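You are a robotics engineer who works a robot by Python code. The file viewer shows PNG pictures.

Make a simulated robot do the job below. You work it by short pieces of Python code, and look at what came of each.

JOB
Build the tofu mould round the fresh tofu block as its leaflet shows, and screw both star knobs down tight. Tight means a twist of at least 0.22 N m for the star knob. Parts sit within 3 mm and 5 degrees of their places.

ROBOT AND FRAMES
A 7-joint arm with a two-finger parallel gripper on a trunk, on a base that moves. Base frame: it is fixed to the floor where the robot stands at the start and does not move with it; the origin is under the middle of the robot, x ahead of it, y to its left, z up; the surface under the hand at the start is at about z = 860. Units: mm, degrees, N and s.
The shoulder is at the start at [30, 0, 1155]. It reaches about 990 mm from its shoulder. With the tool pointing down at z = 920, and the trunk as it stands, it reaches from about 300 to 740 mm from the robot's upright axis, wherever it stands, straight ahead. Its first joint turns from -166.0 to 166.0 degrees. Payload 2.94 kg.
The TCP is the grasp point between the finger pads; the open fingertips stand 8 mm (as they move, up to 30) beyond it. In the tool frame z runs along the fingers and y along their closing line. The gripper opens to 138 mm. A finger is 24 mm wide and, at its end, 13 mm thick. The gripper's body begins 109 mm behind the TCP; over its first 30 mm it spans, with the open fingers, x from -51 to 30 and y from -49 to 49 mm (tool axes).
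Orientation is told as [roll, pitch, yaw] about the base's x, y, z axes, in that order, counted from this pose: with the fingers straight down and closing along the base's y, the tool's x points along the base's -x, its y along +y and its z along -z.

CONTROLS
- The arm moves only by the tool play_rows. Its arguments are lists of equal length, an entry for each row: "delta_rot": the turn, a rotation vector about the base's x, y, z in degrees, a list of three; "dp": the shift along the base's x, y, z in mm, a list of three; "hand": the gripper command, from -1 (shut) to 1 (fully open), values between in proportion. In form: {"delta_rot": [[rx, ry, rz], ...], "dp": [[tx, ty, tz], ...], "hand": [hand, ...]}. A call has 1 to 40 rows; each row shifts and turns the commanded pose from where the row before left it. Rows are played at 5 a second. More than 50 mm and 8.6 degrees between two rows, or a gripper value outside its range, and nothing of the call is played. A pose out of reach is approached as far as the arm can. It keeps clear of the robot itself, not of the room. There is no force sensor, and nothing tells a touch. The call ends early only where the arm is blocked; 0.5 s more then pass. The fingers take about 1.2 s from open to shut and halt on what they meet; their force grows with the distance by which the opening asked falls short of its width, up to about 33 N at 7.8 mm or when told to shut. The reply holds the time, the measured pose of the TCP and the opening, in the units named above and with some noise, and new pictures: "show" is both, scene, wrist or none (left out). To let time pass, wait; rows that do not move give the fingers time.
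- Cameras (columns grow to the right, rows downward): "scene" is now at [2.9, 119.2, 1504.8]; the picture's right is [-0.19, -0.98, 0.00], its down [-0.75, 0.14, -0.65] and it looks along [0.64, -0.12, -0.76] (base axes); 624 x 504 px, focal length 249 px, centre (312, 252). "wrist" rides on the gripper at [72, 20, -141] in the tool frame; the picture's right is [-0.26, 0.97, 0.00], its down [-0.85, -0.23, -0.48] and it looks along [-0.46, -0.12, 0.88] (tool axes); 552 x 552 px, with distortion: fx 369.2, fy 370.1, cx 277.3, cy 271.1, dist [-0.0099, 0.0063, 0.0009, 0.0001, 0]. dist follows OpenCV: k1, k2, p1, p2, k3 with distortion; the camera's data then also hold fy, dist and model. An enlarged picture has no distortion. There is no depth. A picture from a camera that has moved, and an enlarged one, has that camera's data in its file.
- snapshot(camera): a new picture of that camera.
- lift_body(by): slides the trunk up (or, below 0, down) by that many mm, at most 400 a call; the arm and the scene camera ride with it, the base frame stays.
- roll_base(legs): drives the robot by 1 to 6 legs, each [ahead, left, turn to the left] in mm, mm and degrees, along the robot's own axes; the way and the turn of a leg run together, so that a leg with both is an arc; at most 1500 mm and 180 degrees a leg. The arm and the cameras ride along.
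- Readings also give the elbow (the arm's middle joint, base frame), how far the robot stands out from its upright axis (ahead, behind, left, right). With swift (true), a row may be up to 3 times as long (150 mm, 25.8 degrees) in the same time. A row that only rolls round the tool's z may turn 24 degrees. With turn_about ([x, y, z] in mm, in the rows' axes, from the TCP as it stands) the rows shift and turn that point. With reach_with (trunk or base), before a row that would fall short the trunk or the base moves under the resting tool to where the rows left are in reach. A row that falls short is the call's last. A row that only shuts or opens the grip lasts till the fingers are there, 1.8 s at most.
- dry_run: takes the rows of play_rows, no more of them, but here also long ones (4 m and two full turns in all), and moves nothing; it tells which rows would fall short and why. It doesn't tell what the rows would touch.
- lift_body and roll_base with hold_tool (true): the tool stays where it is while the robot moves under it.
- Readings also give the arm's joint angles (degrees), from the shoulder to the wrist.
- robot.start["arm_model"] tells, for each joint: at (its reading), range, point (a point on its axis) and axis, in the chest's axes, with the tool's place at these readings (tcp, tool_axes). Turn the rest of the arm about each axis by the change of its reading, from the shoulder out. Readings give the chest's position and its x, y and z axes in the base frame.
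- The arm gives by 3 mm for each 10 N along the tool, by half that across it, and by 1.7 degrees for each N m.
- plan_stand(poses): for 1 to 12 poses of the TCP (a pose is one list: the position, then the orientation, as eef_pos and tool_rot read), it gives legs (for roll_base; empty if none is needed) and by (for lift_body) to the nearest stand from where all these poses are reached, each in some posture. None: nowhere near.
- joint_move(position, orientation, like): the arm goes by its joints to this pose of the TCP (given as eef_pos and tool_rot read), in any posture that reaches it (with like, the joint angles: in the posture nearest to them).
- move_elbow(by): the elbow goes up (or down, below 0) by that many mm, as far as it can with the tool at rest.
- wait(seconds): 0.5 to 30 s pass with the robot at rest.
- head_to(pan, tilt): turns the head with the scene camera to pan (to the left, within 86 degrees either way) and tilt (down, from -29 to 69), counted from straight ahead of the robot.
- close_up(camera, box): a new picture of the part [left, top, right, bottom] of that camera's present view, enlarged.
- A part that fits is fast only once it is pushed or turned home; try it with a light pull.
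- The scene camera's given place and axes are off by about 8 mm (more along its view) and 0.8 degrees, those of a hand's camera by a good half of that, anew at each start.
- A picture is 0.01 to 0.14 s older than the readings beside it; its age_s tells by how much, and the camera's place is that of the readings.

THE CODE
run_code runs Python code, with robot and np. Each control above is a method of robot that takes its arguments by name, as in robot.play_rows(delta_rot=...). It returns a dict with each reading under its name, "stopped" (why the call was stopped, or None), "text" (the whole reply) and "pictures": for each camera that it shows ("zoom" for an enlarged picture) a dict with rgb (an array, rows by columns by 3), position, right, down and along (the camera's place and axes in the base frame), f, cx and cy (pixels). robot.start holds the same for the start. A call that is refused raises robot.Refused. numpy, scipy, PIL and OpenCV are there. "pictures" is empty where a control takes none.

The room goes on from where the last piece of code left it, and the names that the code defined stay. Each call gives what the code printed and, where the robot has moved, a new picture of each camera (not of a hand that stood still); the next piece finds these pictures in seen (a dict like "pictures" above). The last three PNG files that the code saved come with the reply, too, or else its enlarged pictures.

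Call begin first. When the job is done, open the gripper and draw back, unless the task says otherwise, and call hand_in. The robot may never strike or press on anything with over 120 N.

Request:
begin()

```text
The code runs in /workdir/runs/start0.
time: 0.0
eef_pos: [352.7, -22.4, 1218.9]
tool_rot: [-0.1, 0.0, -0.1]
grip_width: 137.9
joint angles: [-30.1, -11.3, -28.8, 109.2, -5.5, 80.8, 2.7]
elbow: [0.1, -33.6, 1515.3]
trunk travel left (down, up): [-375.0, 79.0]
robot x, y, heading: [3.8, 0.7, 0.2]
stands out: [404.0, 283.0, 283.0, 283.0]
chest position: [-0.2, 0.1, 1153.2]
chest axes: [[1.0, 0.0, 0.0], [0.0, 1.0, 0.0], [0.0, 0.0, 1.0]]
head pan, tilt: [-10.8, 49.4]
at 0 s; pictures: scene, wrist
```

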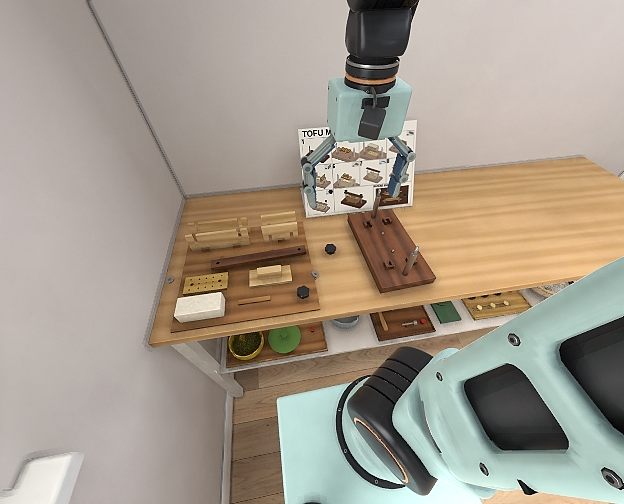

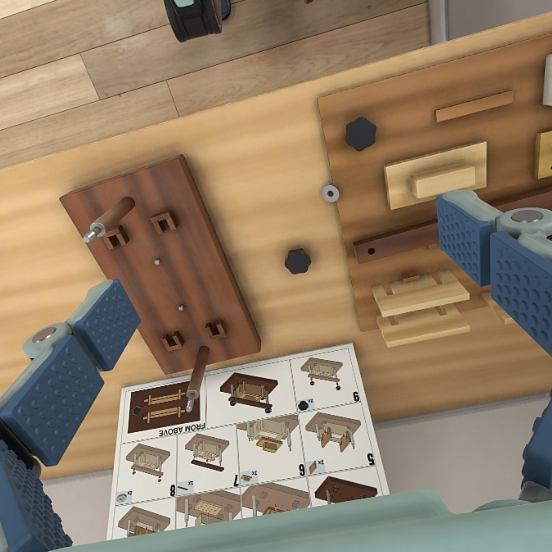

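```python
print(robot.start.keys())
for k,v in robot.start.items():
    if k!='pictures': print(k, v)
for c,p in robot.start['pictures'].items():
    print(c,{k:v for k,v in p.items() if k!='rgb'})
r=robot.close_up(camera='scene',box=[290,110,430,230])
r=robot.close_up(camera='scene',box=[155,200,335,340])
r=robot.close_up(camera='scene',box=[320,180,460,310])
```

```text
dict_keys(['stopped', 'text', 'time', 'eef_pos', 'tool_rot', 'grip_width', 'joint angles', 'elbow', 'trunk travel left (down, up)', 'robot x, y, heading', 'stands out', 'chest position', 'chest axes', 'head pan, tilt', 'pictures', 'arm_model'])
stopped None
text time: 0.0
eef_pos: [352.7, -22.4, 1218.9]
tool_rot: [-0.1, 0.0, -0.1]
grip_width: 137.9
joint angles: [-30.1, -11.3, -28.8, 109.2, -5.5, 80.8, 2.7]
elbow: [0.1, -33.6, 1515.3]
trunk travel left (down, up): [-375.0, 79.0]
robot x, y, heading: [3.8, 0.7, 0.2]
stands out: [404.0, 283.0, 283.0, 283.0]
chest position: [-0.2, 0.1, 1153.2]
chest axes: [[1.0, 0.0, 0.0], [0.0, 1.0, 0.0], [0.0, 0.0, 1.0]]
head pan, tilt: [-10.8, 49.4]
time 0.0
eef_pos [352.7, -22.4, 1218.9]
tool_rot [-0.1, 0.0, -0.1]
grip_width 137.9
joint angles [-30.1, -11.3, -28.8, 109.2, -5.5, 80.8, 2.7]
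elbow [0.1, -33.6, 1515.3]
trunk travel left (down, up) [-375.0, 79.0]
robot x, y, heading [3.8, 0.7, 0.2]
stands out [404.0, 283.0, 283.0, 283.0]
chest position [-0.2, 0.1, 1153.2]
chest axes [[1.0, 0.0, 0.0], [0.0, 1.0, 0.0], [0.0, 0.0, 1.0]]
head pan, tilt [-10.8, 49.4]
arm_model {'at': [-30.13, -11.32, -28.78, 109.21, -5.5, 80.8, 2.7], 'range': [[-164.0, 164.0], [-84.0, 118.0], [-147.0, 147.0], [2.0, 147.0], [-164.0, 164.0], [-115.0, 115.0], [-172.0, 172.0]], 'point': [[30.0, 0.0, -140.0], [30.0, 0.0, 0.0], [11.7, -10.6, 105.9], [2.6, -35.0, 358.9], [118.6, -32.8, 374.6], [353.3, -21.7, 336.4], [353.3, -21.7, 266.4]], 'axis': [[0.0, 0.0, -1.0], [-0.5019, 0.8649, 0.0], [-0.1698, -0.0985, 0.9805], [-0.0316, 0.995, 0.0945], [0.986, 0.0465, -0.1601], [-0.0472, 0.9989, -0.0001], [-0.0001, -0.0001, -1.0]], 'slides': [False, False, False, False, False, False, False], 'tcp': [353.2, -21.7, 64.4], 'tool_axes': [[-1.0, 0.0, 0.0001], [0.0, 1.0, -0.0001], [-0.0001, -0.0001, -1.0]]}
scene {'position': array([   2.9,  119.2, 1504.8]), 'right': array([-0.1871, -0.9823,  0.    ]), 'down': array([-0.7456,  0.142 , -0.6511]), 'along': array([ 0.6396, -0.1218, -0.759 ]), 'f': 248.7, 'cx': 312.0, 'cy': 252.0, 'age_s': 0.049}
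wrist {'position': array([ 280.1,   -3.6, 1361.8]), 'right': array([2.610e-01, 9.654e-01, 8.000e-04]), 'down': array([ 0.8482, -0.2298,  0.4772]), 'along': array([ 0.4609, -0.1238, -0.8787]), 'f': 369.2, 'cx': 277.3, 'cy': 271.1, 'fy': 370.1, 'dist': array([-0.0099,  0.0063,  0.0009,  0.0001,  0.    ]), 'model': 'radial', 'age_s': 0.03}
at 0 s; pictures: 002_zoom.png, 003_zoom.png, 004_zoom.png
```

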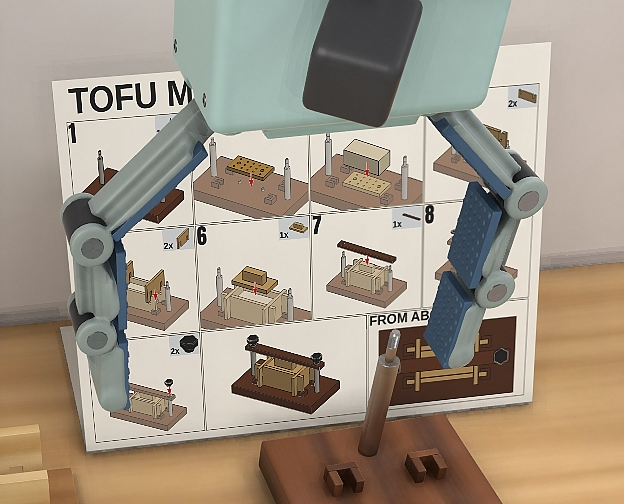

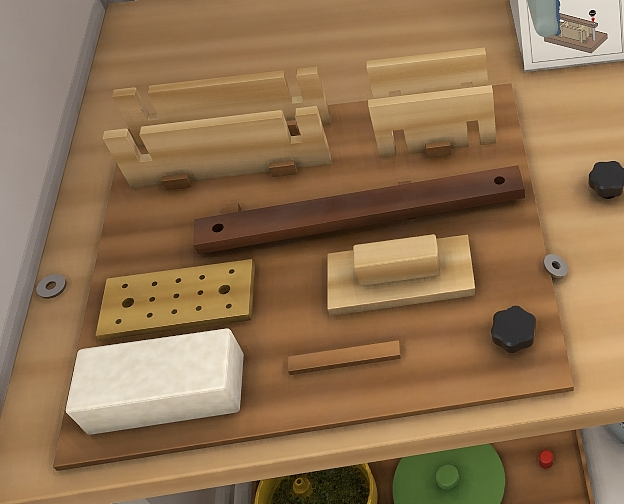

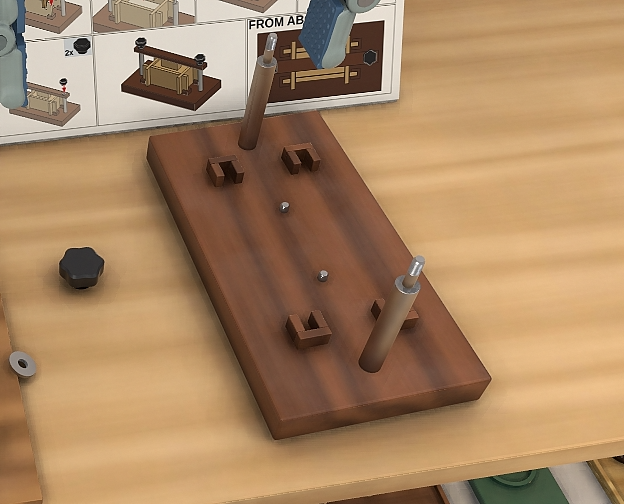

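```python
import numpy as np, cv2, time
from scipy.spatial.transform import Rotation as Rot
from PIL import Image
np.set_printoptions(precision=2, suppress=True, linewidth=150)
R0=np.diag([-1.,1.,-1.])
def rpy2R(rpy): return Rot.from_euler('xyz',rpy,degrees=True).as_matrix()@R0
def R2rpy(R): return Rot.from_matrix(R@R0.T).as_euler('xyz',degrees=True)
def ray(p,u,v):
    if 'dist' in p and p.get('dist') is not None:
        K=np.array([[p['f'],0,p['cx']],[0,p.get('fy',p['f']),p['cy']],[0,0,1.]])
        x,y=cv2.undistortPoints(np.array([[[u,v]]],float),K,np.array(p['dist'],float))[0,0]
    else:
        x=(u-p['cx'])/p['f']; y=(v-p['cy'])/p.get('fy',p['f'])
    d=np.array(p['right'])*x+np.array(p['down'])*y+np.array(p['along'])
    return np.array(p['position'],float), d/np.linalg.norm(d)
def onz(p,u,v,z):
    o,d=ray(p,u,v); return o+d*(z-o[2])/d[2]
def proj(p,X):
    X=np.atleast_2d(np.array(X,float))-np.array(p['position'])
    M=np.array([p['right'],p['down'],p['along']]).T
    c=np.linalg.solve(M,X.T).T
    x=c[:,0]/c[:,2]; y=c[:,1]/c[:,2]
    if p.get('dist') is not None:
        k1,k2,p1,p2,k3=p['dist']; r2=x*x+y*y; s=1+k1*r2+k2*r2**2+k3*r2**3
        x,y=x*s+2*p1*x*y+p2*(r2+2*x*x), y*s+p1*(r2+2*y*y)+2*p2*x*y
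    return np.stack([p['f']*x+p['cx'],p.get('fy',p['f'])*y+p['cy']],1)
def tri(obs):
    A=np.zeros((3,3));b=np.zeros(3);L=[]
    for p,u,v in obs:
        o,d=ray(p,u,v);M=np.eye(3)-np.outer(d,d);A+=M;b+=M@o;L.append((o,M))
    X=np.linalg.solve(A,b)
    return X,[round(float(np.linalg.norm(M@(X-o))),2) for o,M in L]
S={'last':robot.start,'hand':1.0}
def st(r):
    S['last']=r
    print('t',r['time'],'pos',r['eef_pos'],'rot',r['tool_rot'],'w',r['grip_width'],'J',r['joint angles'],'stop',r['stopped'])
    return r
ps=robot.start['pictures']['scene']
for n,(u,v) in dict(leafL=(305,218),leafR=(413,207),base1=(379,293),base2=(436,282),tray1=(170,332),tray2=(320,312),tofu=(200,315),knob=(330,251),wash=(171,280)).items():
    print(n,onz(ps,u,v,860))
r=robot.play_rows(delta_rot=[[0,0,0]]*6,dp=[[0,-40,0]]*6,hand=[1]*6,show='scene')
print(r['text'])
st(r)
r=robot.close_up(camera='scene',box=[295,115,425,222])
```

```text
leafL [721.62   9.9  860.  ]
leafR [ 705.36 -430.29  860.  ]
base1 [ 349.94 -150.99  860.  ]
base2 [ 354.25 -338.44  860.  ]
tray1 [340.19 441.95 860.  ]
tray2 [322.25  35.34 860.  ]
tofu [376.26 368.03 860.  ]
knob [539.16 -45.73 860.  ]
wash [515.55 468.67 860.  ]
time: 1.9
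eef_pos: [352.6, -261.7, 1218.4]
tool_rot: [0.0, 0.0, -0.1]
grip_width: 137.9
joint angles: [-9.5, 7.7, -53.9, 93.9, 6.4, 81.6, -45.2]
elbow: [99.4, -14.5, 1508.9]
joints allow a turn about the tool's z of: [260.0, -130.0]
trunk travel left (down, up): [-375.0, 79.0]
robot x, y, heading: [3.8, 0.7, 0.2]
stands out: [403.0, 283.0, 283.0, 355.0]
chest position: [-0.2, 0.1, 1153.2]
chest axes: [[1.0, 0.0, 0.0], [0.0, 1.0, 0.0], [0.0, 0.0, 1.0]]
head pan, tilt: [-10.8, 49.4]
t 1.9 pos [352.6, -261.7, 1218.4] rot [0.0, 0.0, -0.1] w 137.9 J [-9.5, 7.7, -53.9, 93.9, 6.4, 81.6, -45.2] stop None
at 2 s; pictures: scene, wrist, 006_zoom.png
```

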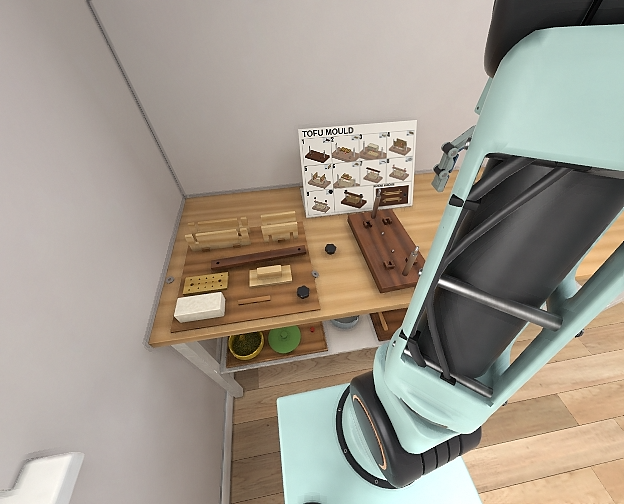

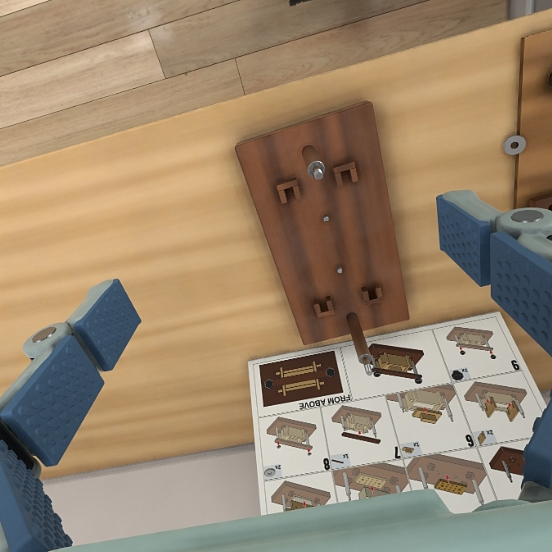

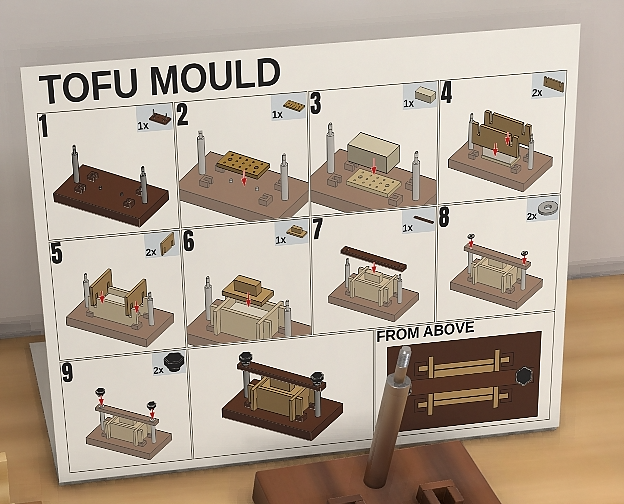

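```python
def cur():
    r=S['last']; return np.array(r['eef_pos'],float), rpy2R(r['tool_rot'])
S['cmdp']=np.array([352.7,-262.4,1218.9]); S['cmdR']=rpy2R([-0.1,0,-0.1])
def rows(p0,Ra,p1,Rb,step=40,rstep=7.5):
    rv=Rot.from_matrix(Rb@Ra.T).as_rotvec(degrees=True); d=np.array(p1,float)-p0
    n=int(max(1,np.ceil(np.linalg.norm(d)/step),np.ceil(np.linalg.norm(rv)/rstep)))
    return [list(map(float,rv/n))]*n,[list(map(float,d/n))]*n
r=robot.play_rows(delta_rot=[[0,-5,0]]*5,dp=[[20,8,-10]]*5,hand=[1]*5,show='wrist')
st(r)
```

```text
t 3.3 pos [453.2, -222.6, 1169.9] rot [0.1, -25.0, -0.1] w 137.9 J [-12.1, 1.9, -48.9, 110.5, 21.3, 49.7, -47.7] stop None
at 3 s; pictures: scene, wrist
```

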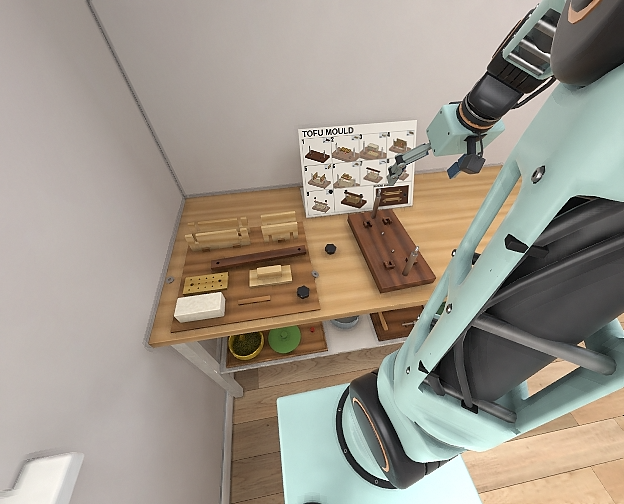

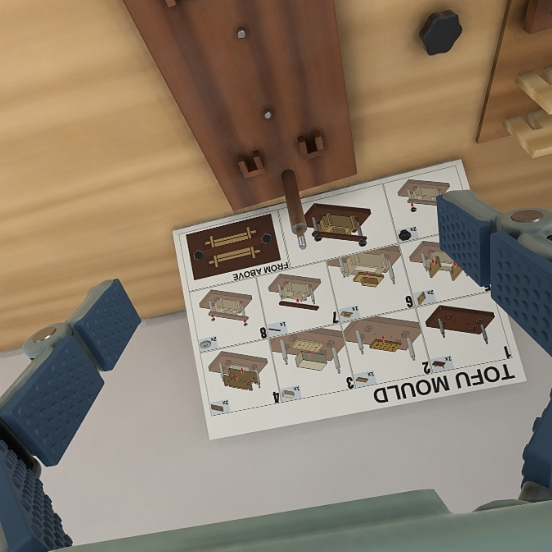

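```python
def zoom(cam,box):
    r=robot.close_up(camera=cam,box=[float(b) for b in box]); return r['pictures']['zoom']
def save(name,*ims,cols=None):
    ims=[i['rgb'] if isinstance(i,dict) else i for i in ims]
    cols=cols or len(ims)
    h=max(i.shape[0] for i in ims); w=max(i.shape[1] for i in ims)
    nr=-(-len(ims)//cols)
    o=np.zeros((h*nr,w*cols,3),np.uint8)
    for k,i in enumerate(ims): o[(k//cols)*h:(k//cols)*h+i.shape[0],(k%cols)*w:(k%cols)*w+i.shape[1]]=i
    Image.fromarray(o).save(name)
Z=[zoom('wrist',[cx-50,cy-50,cx+50,cy+50])['rgb'][::-1,::-1] for cx,cy in [(385,345),(305,355),(238,372),(440,265),(365,275),(295,295),(228,305),(338,225),(235,248)]]
save('l1.png',*Z[:4],cols=2); save('l2.png',*Z[4:8],cols=2); save('l3.png',Z[8])
```

```text
at 3 s; pictures: l1.png, l2.png, l3.png
```

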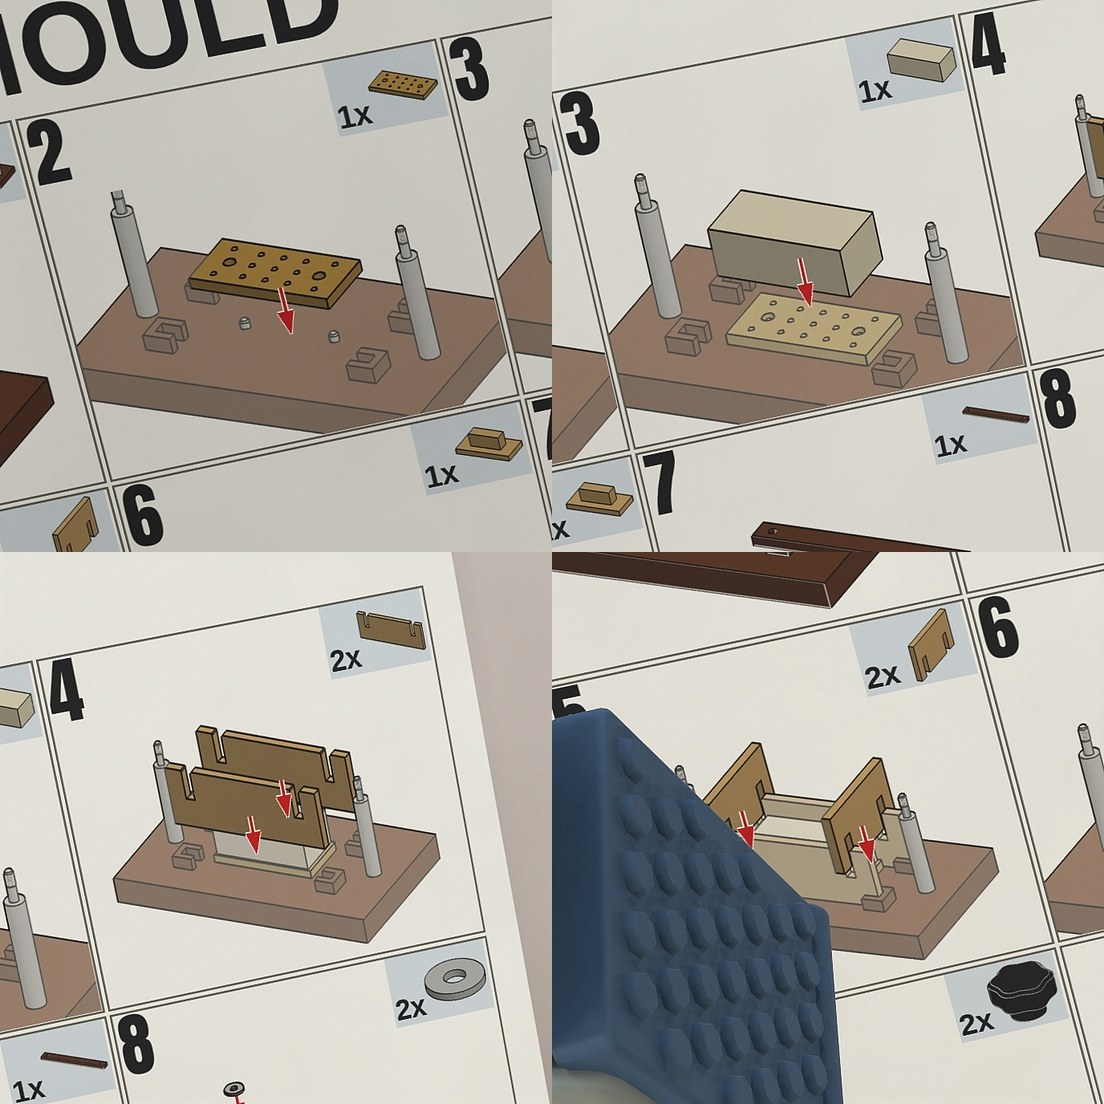

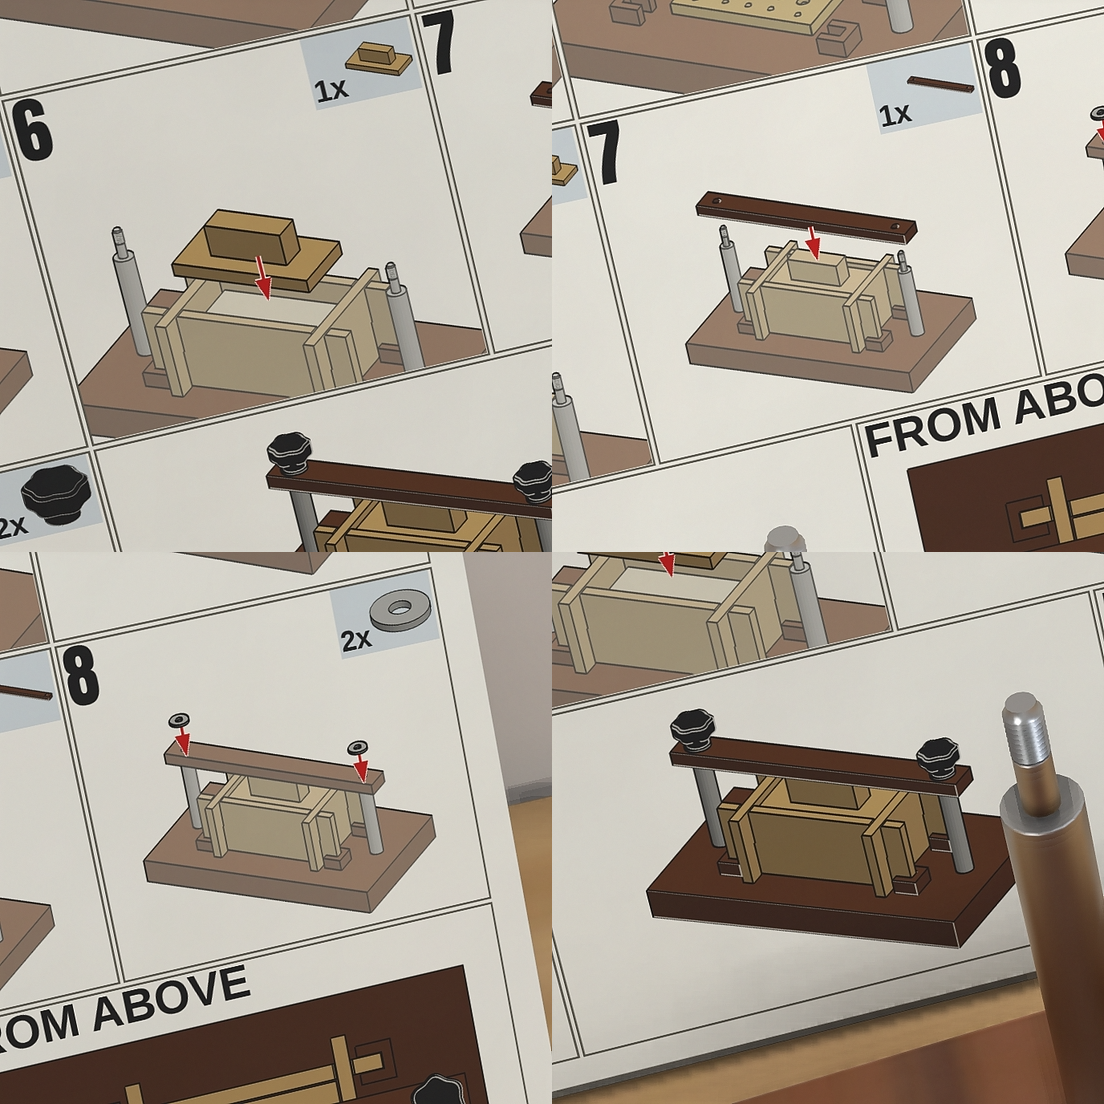

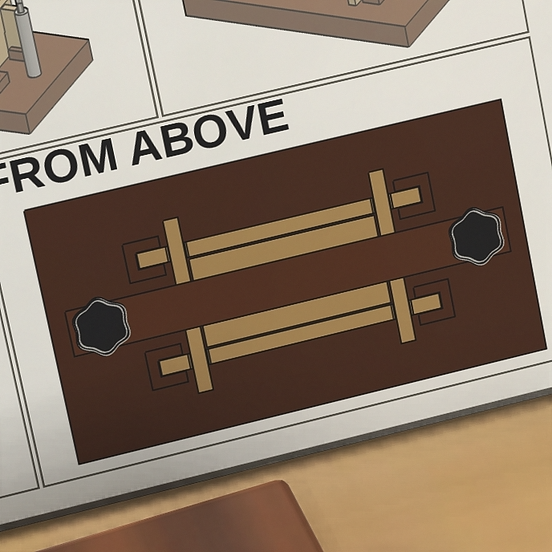

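```python
P=[]
for i in range(8):
    r=robot.snapshot(camera='wrist'); p=r['pictures']['wrist']
    print(r.keys() if i==0 else '', r.get('eef_pos'), r.get('tool_rot'), p['position'], np.array(p['along']).tolist(), np.array(p['right']).tolist())
z=zoom('wrist',[200,200,300,300]); print({k:(v.tolist() if hasattr(v,'tolist') else v) for k,v in z.items() if k!='rgb'})
r=robot.wait(seconds=0.5); print(r['text'])
for n,(u,v) in dict(lw1=(217,222),lw2=(217,235),ew1=(278,214),ew2=(280,225)).items():
    print(n,onz(ps,u,v,930))
print(robot.plan_stand(poses=[[620,330,900,0,0,0],[515,470,865,0,0,0],[380,370,880,0,0,90],[380,-240,1000,0,0,0],[630,-200,1050,0,0,0]])['text'])
```

```text
dict_keys(['stopped', 'text', 'taken', 'pictures']) None None [ 326.7 -202.9 1267.9] [0.7868, -0.125, -0.6045] [0.2384, 0.9648, 0.1107]
 None None [ 326.7 -202.9 1267.9] [0.7868, -0.125, -0.6045] [0.2384, 0.9648, 0.1107]
 None None [ 326.7 -202.9 1267.9] [0.7868, -0.125, -0.6045] [0.2384, 0.9648, 0.1107]
 None None [ 326.7 -202.9 1267.9] [0.7868, -0.125, -0.6045] [0.2384, 0.9648, 0.1107]
 None None [ 326.7 -202.9 1267.9] [0.7868, -0.125, -0.6045] [0.2384, 0.9648, 0.1107]
 None None [ 326.7 -202.9 1267.9] [0.7868, -0.125, -0.6045] [0.2384, 0.9648, 0.1107]
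 None None [ 326.7 -202.9 1267.9] [0.7868, -0.125, -0.6045] [0.2384, 0.9648, 0.1107]
 None None [ 326.7 -202.9 1267.9] [0.7868, -0.125, -0.6045] [0.2384, 0.9648, 0.1107]
{'position': [326.7, -202.9, 1267.9], 'right': [0.2384, 0.9648, 0.1107], 'down': [0.5693, -0.2313, 0.7889], 'along': [0.7868, -0.125, -0.6045], 'f': 2036.1, 'cx': 426.7, 'cy': 392.3, 'age_s': 0.042}
time: 3.8
eef_pos: [452.7, -222.9, 1170.1]
tool_rot: [0.2, -25.1, -0.1]
grip_width: 137.9
joint angles: [-12.1, 1.8, -49.0, 110.6, 21.4, 49.6, -47.8]
elbow: [66.8, -18.1, 1516.9]
trunk travel left (down, up): [-375.0, 79.0]
robot x, y, heading: [3.8, 0.7, 0.2]
stands out: [467.0, 283.0, 283.0, 315.0]
chest position: [-0.2, 0.1, 1153.2]
chest axes: [[1.0, 0.0, 0.0], [0.0, 1.0, 0.0], [0.0, 0.0, 1.0]]
head pan, tilt: [-10.8, 49.4]
lw1 [679.53 318.8  930.  ]
lw2 [615.95 315.27 930.  ]
ew1 [681.93 111.18 930.  ]
ew2 [624.72 110.16 930.  ]
legs: []
by: 0.0
at 4 s; pictures: scene, wrist, 027_zoom.png
```

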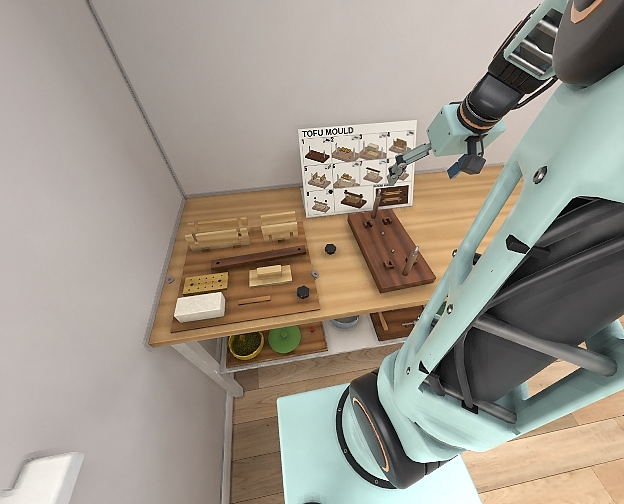

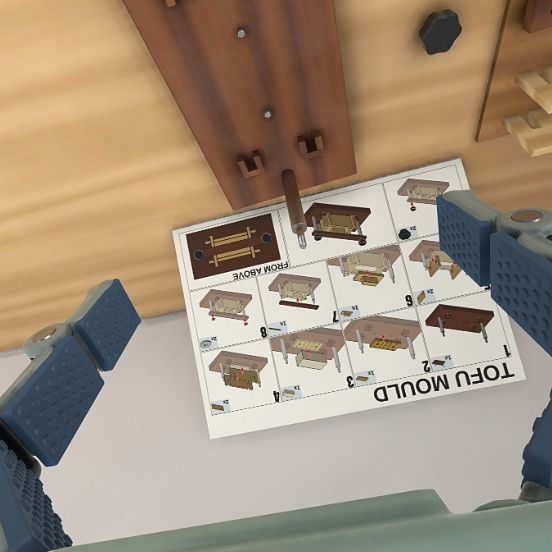

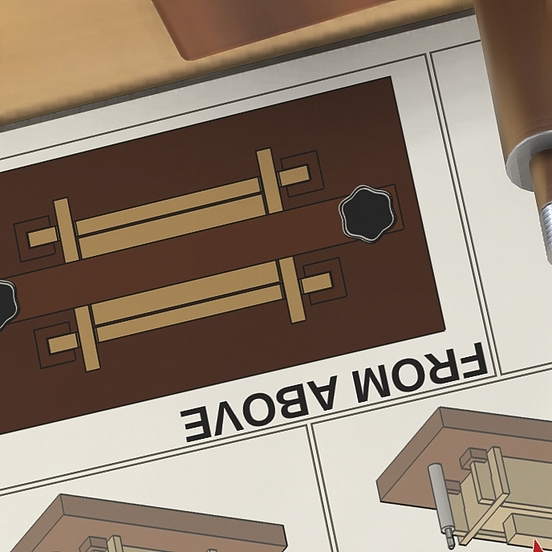

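```python
LOG=[]
def camM(p):
    M=np.array([p['right'],p['down'],p['along']],float).T
    U,_,Vt=np.linalg.svd(M); return U@Vt
MT=camM(dict(right=[-0.26,0.97,0],down=[-0.85,-0.23,-0.48],along=[-0.46,-0.12,0.88])); CT=np.array([72,20,-141.])
S['cmdp']=np.array([452.7,-222.4,1168.9]); S['cmdR']=Rot.from_rotvec([0,-25,0],degrees=True).as_matrix()@rpy2R([-0.1,0,-0.1])
def play(dr,dp,hand=None,show='wrist',quiet=False,**kw):
    if hand is None: hand=S['hand']
    hs=list(hand) if hasattr(hand,'__len__') else [float(hand)]*len(dp)
    for i in range(0,len(dp),40):
        r=robot.play_rows(delta_rot=dr[i:i+40],dp=dp[i:i+40],hand=hs[i:i+40],show=show,**kw)
        for a,b in zip(dr[i:i+40],dp[i:i+40]):
            S['cmdp']=S['cmdp']+np.array(b); S['cmdR']=Rot.from_rotvec(a,degrees=True).as_matrix()@S['cmdR']
        S['last']=r
        if 'wrist' in r['pictures']:
            p=r['pictures']['wrist']; LOG.append((r['eef_pos'],r['tool_rot'],p['position'],camM(p)))
        if r['stopped']:
            print('STOPPED',r['text']); S['hand']=hs[-1]
            S['cmdp'],S['cmdR']=cur(); raise RuntimeError('stopped')
    S['hand']=hs[-1]
    if not quiet:
        p,R=cur()
        print('t',r['time'],'pos',r['eef_pos'],'rot',r['tool_rot'],'w',r['grip_width'],'err',p-S['cmdp'],Rot.from_matrix(R@S['cmdR'].T).as_rotvec(degrees=True),'J',r['joint angles'])
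    return r
def go(p=None,R=None,hand=None,step=40,rstep=7.5,**kw):
    if p is None: p=S['cmdp']
    if R is None: R=S['cmdR']
    R=np.array(R,float)
    if R.shape==(3,): R=rpy2R(R)
    dr,dp=rows(S['cmdp'],S['cmdR'],p,R,step,rstep)
    return play(dr,dp,hand,**kw)
def dry(*poses):
    p,R=S['cmdp'],S['cmdR'];dr=[];dp=[]
    for q,Q in poses:
        Q=np.array(Q,float)
        if Q.shape==(3,): Q=rpy2R(Q)
        a,b=rows(p,R,q,Q,1000,90); dr+=a;dp+=b;p,R=np.array(q,float),Q
    print(robot.dry_run(delta_rot=dr,dp=dp,hand=[S['hand']]*len(dp))['text'])
def lookpose(T,R,d):
    R=np.array(R,float)
    if R.shape==(3,): R=rpy2R(R)
    return np.array(T,float)-d*(R@MT[:,2])-R@CT, R
pw=seen['wrist']; psn=seen['scene']
for a,b in [((209,438),(416,120)),((526,380),(297,126)),((173,230),(412,207)),((461,159),(305,218))]:
    print(tri([(pw,*a),(psn,*b)]))
print('post',tri([(pw,302,247),(psn,380,193)]))
T=np.array([745,-205,975.])
views=[]
for rpy,d in [([0,-25,0],380),([0,-20,35],400),([0,-20,-35],400),([0,0,0],400),([0,-45,0],380),([25,-30,0],400),([-25,-30,0],400)]:
    views.append(lookpose(T,rpy,d))
for roll in [70,-70,130,-120]:
    Rr=rpy2R([0,-22,0]); ax=Rr@MT[:,2]
    views.append(lookpose(T,Rot.from_rotvec(ax*roll,degrees=True).as_matrix()@Rr,400))
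for p,R in views:
    print(p,R2rpy(R)); dry((p,R))
```

```text
(array([ 868.74, -428.15, 1127.36]), [4.32, 4.32])
(array([ 857.11,    9.52, 1138.83]), [9.2, 9.2])
(array([ 665.69, -395.03,  896.98]), [0.07, 0.07])
(array([700.8 ,  12.16, 874.15]), [3.42, 3.42])
post (array([ 619.62, -221.83, 1019.7 ]), [1.62, 1.62])
[ 569.89 -178.66 1106.29] [  0. -25.   0.]
every row is in reach
[ 582.95 -283.34 1134.41] [ -0. -20.  35.]
every row is in reach
[ 615.96  -79.51 1134.41] [  0. -20. -35.]
every row is in reach
[ 632.56 -176.22 1185.57] [0. 0. 0.]
every row is in reach
[ 535.55 -178.66 1038.48] [  0. -45.   0.]
every row is in reach
[ 546.12 -267.91 1094.59] [ 25. -30.   0.]
every row is in reach
[ 558.28  -89.93 1073.52] [-25. -30.  -0.]
every row is in reach
[ 562.46 -174.24 1128.44] [ 49.75  -2.27 -59.72]
every row is in reach
[ 562.82 -177.49 1129.48] [-42.04   9.96  53.23]
every row is in reach
[ 563.66 -174.   1129.81] [ 67.3   39.84 -94.31]
every row is in reach
[ 563.8  -176.91 1130.53] [-51.84  46.84  81.64]
every row is in reach
at 4 s; pictures: scene, wrist
```

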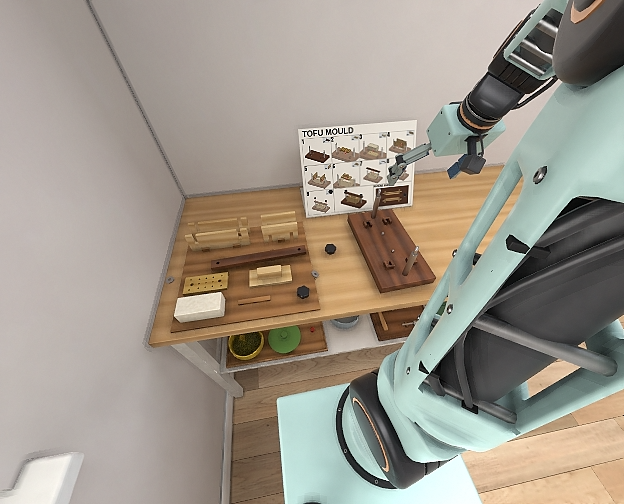

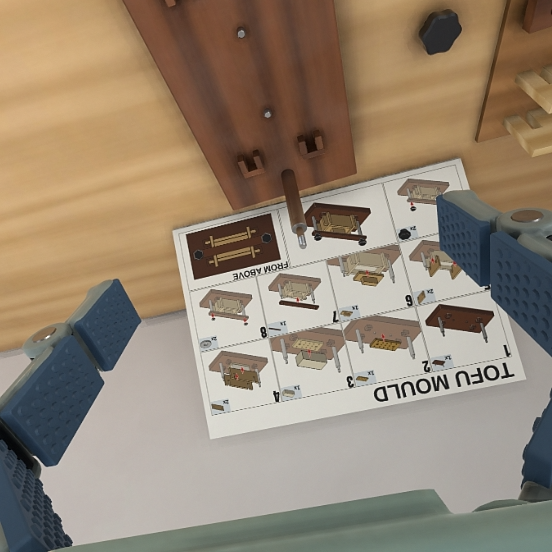

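```python
T=np.array([745,-205,975.])
views=[]
for rpy,d in [([0,-25,0],420),([0,-20,35],420),([25,-30,0],440),([0,-45,0],480),([-25,-30,0],460),([0,-20,-35],420),([0,0,0],400)]:
    views.append(lookpose(T,rpy,d))
for roll in [70,20,-30,-70,0]:
    Rr=rpy2R([0,-18,0]); ax=Rr@MT[:,2]
    views.append(lookpose(T,Rot.from_rotvec(ax*roll,degrees=True).as_matrix()@Rr,420))
CAL=[]
for p,R in views:
    go(p,R); r=robot.wait(seconds=0.5)
    pw=robot.snapshot(camera='wrist')['pictures']['wrist']
    LOG.append((r['eef_pos'],r['tool_rot'],pw['position'],camM(pw)))
    u,v=proj(pw,T)[0]
    z=zoom('wrist',[u-138,v-138,u+138,v+138])
    CAL.append((pw,z))
save('cal.png',*[cv2.resize(c[0]['rgb'],(330,330)) for c in CAL],cols=4)
```

```text
t 4.8 pos [540.0, -172.5, 1129.1] rot [0.2, -24.9, -0.2] w 137.9 err [ 1.69  1.28 -1.26] [ 0.18  0.1  -0.12] J [-15.9, 15.2, -46.4, 105.5, 31.9, 45.3, -46.2]
t 6.7 pos [570.1, -289.6, 1146.9] rot [0.3, -20.1, 35.1] w 137.9 err [ 0.58  0.16 -0.88] [0.29 0.08 0.2 ] J [16.8, 37.2, -34.5, 67.2, 40.5, 80.0, -87.1]
t 8.6 pos [514.4, -277.8, 1113.8] rot [25.1, -30.0, -0.1] w 137.9 err [ 1.22  0.54 -0.94] [ 0.09 -0.   -0.05] J [23.6, 32.9, -34.3, 87.5, 57.3, 79.7, -80.1]
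t 10.4 pos [440.3, -165.5, 1065.4] rot [-0.1, -45.0, 0.3] w 137.9 err [-0.49  0.96 -2.62] [-0.07 -0.    0.23] J [7.8, 0.1, -29.6, 142.6, 92.5, 25.6, -121.3]
STOPPED time: 14.4
eef_pos: [459.8, -141.3, 1105.8]
tool_rot: [-1.9, -46.0, -0.9]
grip_width: 137.9
joint angles: [51.3, -6.7, 21.4, 140.8, 84.7, 20.6, -103.5]
elbow: [33.7, 15.1, 1516.9]
joints allow a turn about the tool's z of: [270.0, -70.0]
trunk travel left (down, up): [-375.0, 79.0]
robot x, y, heading: [3.8, 0.7, 0.2]
stands out: [478.0, 283.0, 283.0, 283.0]
chest position: [-0.2, 0.2, 1153.0]
chest axes: [[1.0, 0.0, 0.0], [0.0, 1.0, 0.0], [0.0, 0.0, 1.0]]
head pan, tilt: [-11.4, 48.7]
stopped in row 4: the arm was blocked; the commanded pose is now the measured one
Traceback (most recent call last):
  File "code7", line 11, in <module>
    go(p,R); r=robot.wait(seconds=0.5)
    ~~^^^^^
  File "code6", line 32, in go
    return play(dr,dp,hand,**kw)
  File "code6", line 20, in play
    S['cmdp'],S['cmdR']=cur(); raise RuntimeError('stopped')
                               ^^^^^^^^^^^^^^^^^^^^^^^^^^^^^
RuntimeError: stopped
at 14 s; pictures: scene, wrist, 050_zoom.png, 054_zoom.png, 058_zoom.png
```

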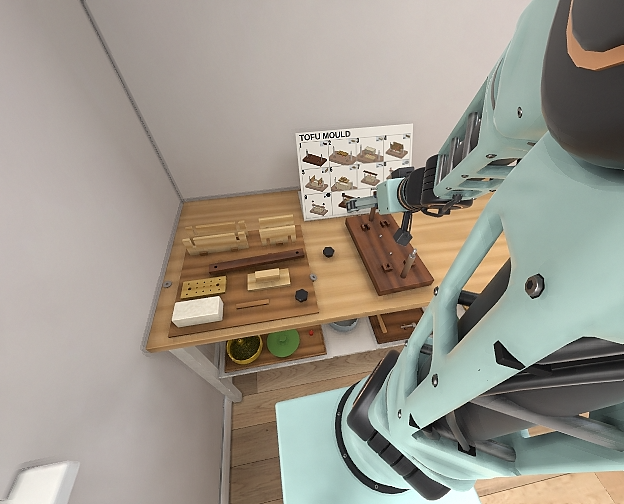

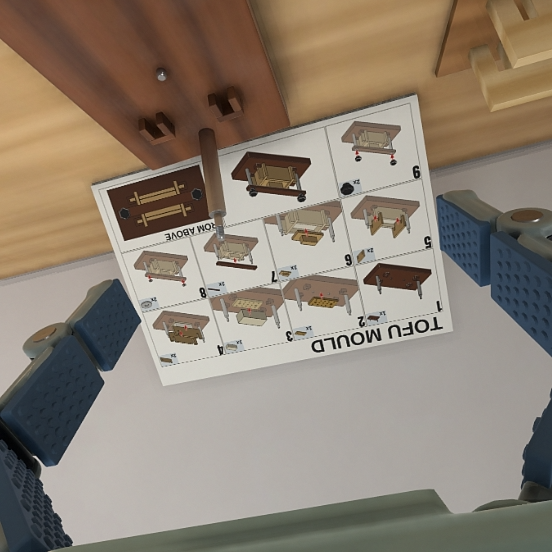

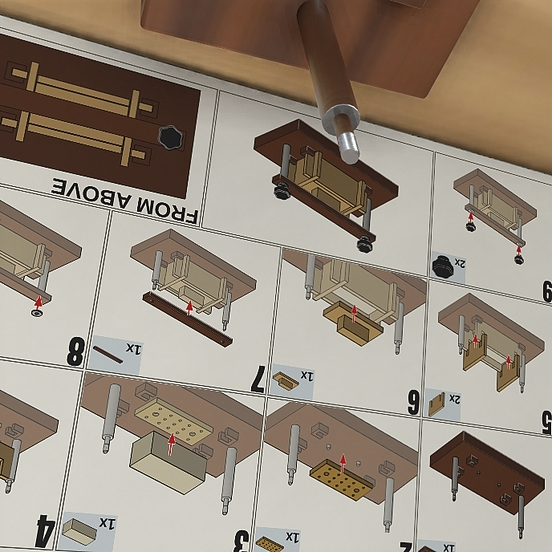

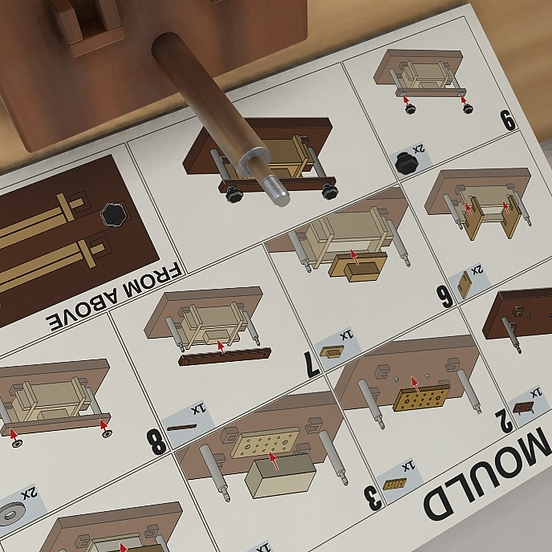

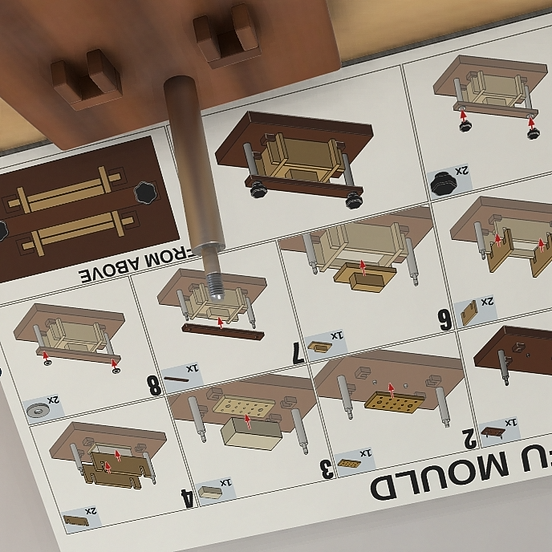

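```python
AM=robot.start['arm_model']
def fk(J,chest=(0,0,1153.2)):
    Rr=np.eye(3);t=np.zeros(3);pts=[]
    for i in range(7):
        a=np.array(AM['axis'][i]);a=a/np.linalg.norm(a);p=np.array(AM['point'][i])
        pts.append(Rr@p+t+chest)
        Ri=Rot.from_rotvec(a*(J[i]-AM['at'][i]),degrees=True).as_matrix()
        t=Rr@(p-Ri@p)+t; Rr=Rr@Ri
    return Rr@np.array(AM['tcp'])+t+chest, Rr@np.array(AM['tool_axes']).T, np.array(pts)
J=S['last']['joint angles']; print(fk(J)[0],R2rpy(fk(J)[1]),fk(J)[2])
r=go([500,-170,1125],[0,-35,0],step=12,rstep=3); print(r['elbow'],r['head pan, tilt'])
r=go([540,-190,1140],[0,-15,0],step=15,rstep=4); print(r['elbow'],r['head pan, tilt'])
```

```text
[ 460.67 -141.27 1104.64] [ -1.92 -46.01  -0.89] [[  30.      0.   1013.2 ]
 [  30.      0.   1153.2 ]
 [  22.17    9.81 1260.46]
 [  33.26   15.8  1514.48]
 [ 121.96  -38.14 1460.36]
 [ 265.31 -129.14 1293.51]
 [ 315.6  -132.27 1244.92]]
t 15.8 pos [499.4, -169.7, 1126.2] rot [0.0, -34.9, -0.1] w 137.9 err [-0.6  0.3  1.2] [ 0.   0.1 -0.1] J [53.1, 2.1, 25.1, 121.4, 32.2, 29.0, -52.8]
[66.0, -27.7, 1510.3] [-10.8, 49.4]
t 17.4 pos [542.0, -190.0, 1140.5] rot [0.2, -14.8, 0.0] w 137.9 err [ 2.  -0.   0.5] [0.19 0.2  0.05] J [42.2, 18.5, 23.9, 92.2, -2.5, 56.9, -19.3]
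[144.2, -85.3, 1486.8] [-10.8, 49.4]
at 17 s; pictures: scene, wrist
```

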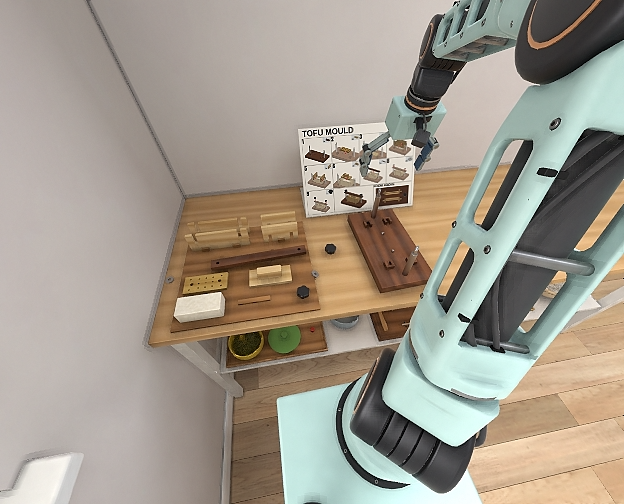

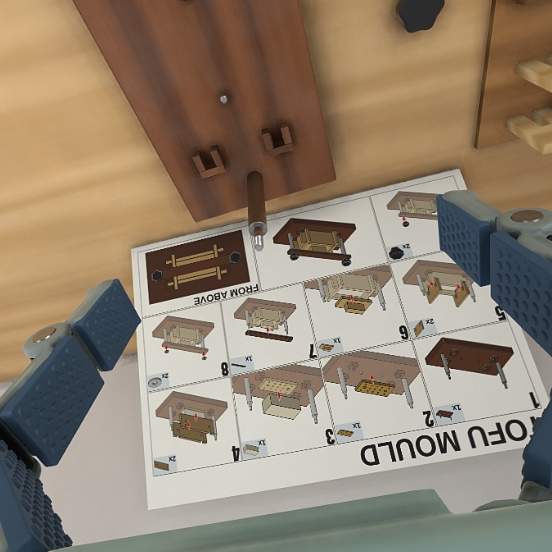

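```python
def elb():
    e=np.array(S['last']['elbow']); ch=np.array(S['last']['chest position'])
    d=np.linalg.norm(e-(ch+np.array([0,120,352]))); return round(float(d))
def shot(T=None,half=138):
    r=robot.wait(seconds=0.5); S['last']=r
    pw=robot.snapshot(camera='wrist')['pictures']['wrist']
    LOG.append((r['eef_pos'],r['tool_rot'],pw['position'],camM(pw)))
    if T is None: return pw
    return pw,zat(pw,T,half)
def zat(pw,T,half,cam='wrist'):
    u,v=proj(pw,T)[0]
    if cam=='wrist':
        u=np.clip(u,half,552-half); v=np.clip(v,half,552-half)
        return zoom(cam,[u-half,v-half,u+half,v+half])
    hv=half*504/624
    u=np.clip(u,half,624-half); v=np.clip(v,hv,504-hv)
    return zoom(cam,[u-half,v-hv,u+half,v+hv])
views=[]
for rpy,d in [([-20,-15,0],400),([0,-10,-35],400),([0,0,0],380)]:
    views.append(lookpose(T,rpy,d))
for roll in [70,25,-35,-70,0]:
    Rr=rpy2R([0,-10,0]); ax=Rr@MT[:,2]
    views.append(lookpose(T,Rot.from_rotvec(ax*roll,degrees=True).as_matrix()@Rr,390))
for p,R in views:
    w=p-272*R[:,2]; print(p,R2rpy(R),'wrist',w)
for p,R in views:
    go(p,R,step=30,rstep=6); print('   elbow',S['last']['elbow'],elb())
    CAL.append(shot(T))
    if elb()<170: break
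save('cal.png',*[cv2.resize(c[0]['rgb'],(330,330)) for c in CAL],cols=4)
```

```text
[ 587.72 -105.94 1127.52] [-20. -15.   0.] wrist [ 521.57  -12.91 1374.41]
[ 640.85  -96.94 1162.85] [ -0. -10. -35.] wrist [ 602.16  -69.85 1430.71]
[ 641.78 -178.66 1167.99] [0. 0. 0.] wrist [ 641.78 -178.66 1439.99]
[ 604.42 -175.45 1155.19] [ 39.39   3.79 -59.86] wrist [ 462.13 -274.13 1364.95]
[ 603.77 -176.66 1154.87] [ 15.64 -10.03 -22.49] wrist [ 533.57 -226.93 1412.8 ]
[ 604.2  -178.34 1155.46] [-19.31  -0.45  29.6 ] wrist [ 558.01 -101.12 1412.15]
[ 604.99 -178.71 1156.13] [-32.02  16.96  55.57] wrist [ 524.09  -41.67 1376.72]
[ 603.77 -177.44 1154.99] [  0. -10.   0.] wrist [ 556.54 -177.44 1422.86]
t 18.6 pos [587.9, -106.6, 1130.5] rot [-19.9, -15.1, -0.3] w 137.9 err [ 0.18 -0.66  2.98] [ 0.1  -0.1  -0.27] J [15.7, 20.9, 18.1, 92.6, -32.2, 56.6, 18.9]
   elbow [184.2, -32.7, 1477.2] 240
t 21.0 pos [641.4, -96.3, 1162.3] rot [0.2, -10.1, -34.8] w 137.9 err [ 0.55  0.64 -0.55] [ 0.1  -0.19  0.23] J [16.5, 33.7, 16.6, 63.8, -14.7, 75.2, 34.4]
   elbow [253.5, -54.4, 1433.1] 315
t 23.3 pos [641.3, -178.2, 1169.1] rot [0.4, -0.6, 0.4] w 137.9 err [-0.48  0.46  1.11] [ 0.4 -0.6  0.4] J [23.6, 49.1, 21.8, 35.9, -15.9, 96.4, -11.2]
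   elbow [303.6, -106.2, 1363.6] 404
t 26.7 pos [604.7, -175.3, 1154.6] rot [39.7, 3.5, -60.3] w 137.9 err [ 0.28  0.15 -0.59] [-0.09 -0.41 -0.46] J [55.7, 26.3, 31.7, 90.0, 28.0, 51.2, 17.9]
   elbow [150.3, -144.5, 1467.3] 308
t 29.2 pos [604.5, -176.6, 1154.6] rot [15.9, -10.3, -22.4] w 137.9 err [ 0.73  0.06 -0.27] [ 0.14 -0.35  0.14] J [42.7, 31.1, 28.8, 73.8, 0.9, 67.2, 1.8]
   elbow [198.6, -133.0, 1449.6] 328
t 32.2 pos [604.4, -178.7, 1156.4] rot [-19.0, -0.7, 29.8] w 137.9 err [ 0.2  -0.36  0.94] [ 0.39 -0.06  0.2 ] J [31.1, 28.5, 29.8, 77.5, -31.2, 67.8, -25.8]
   elbow [210.8, -89.9, 1454.9] 302
t 34.3 pos [605.0, -179.1, 1156.8] rot [-32.0, 16.8, 55.7] w 137.9 err [ 0.01 -0.39  0.67] [ 0.15 -0.08  0.13] J [26.9, 22.6, 28.7, 91.8, -49.8, 57.2, -38.4]
   elbow [183.3, -62.1, 1474.9] 260
t 37.5 pos [603.1, -177.5, 1155.0] rot [0.3, -9.9, -0.3] w 137.9 err [-0.67 -0.06  0.01] [ 0.3   0.1  -0.25] J [35.7, 31.4, 27.4, 70.9, -12.0, 71.3, -9.8]
   elbow [214.8, -113.0, 1446.8] 322
at 38 s; pictures: scene, wrist, cal.png
```

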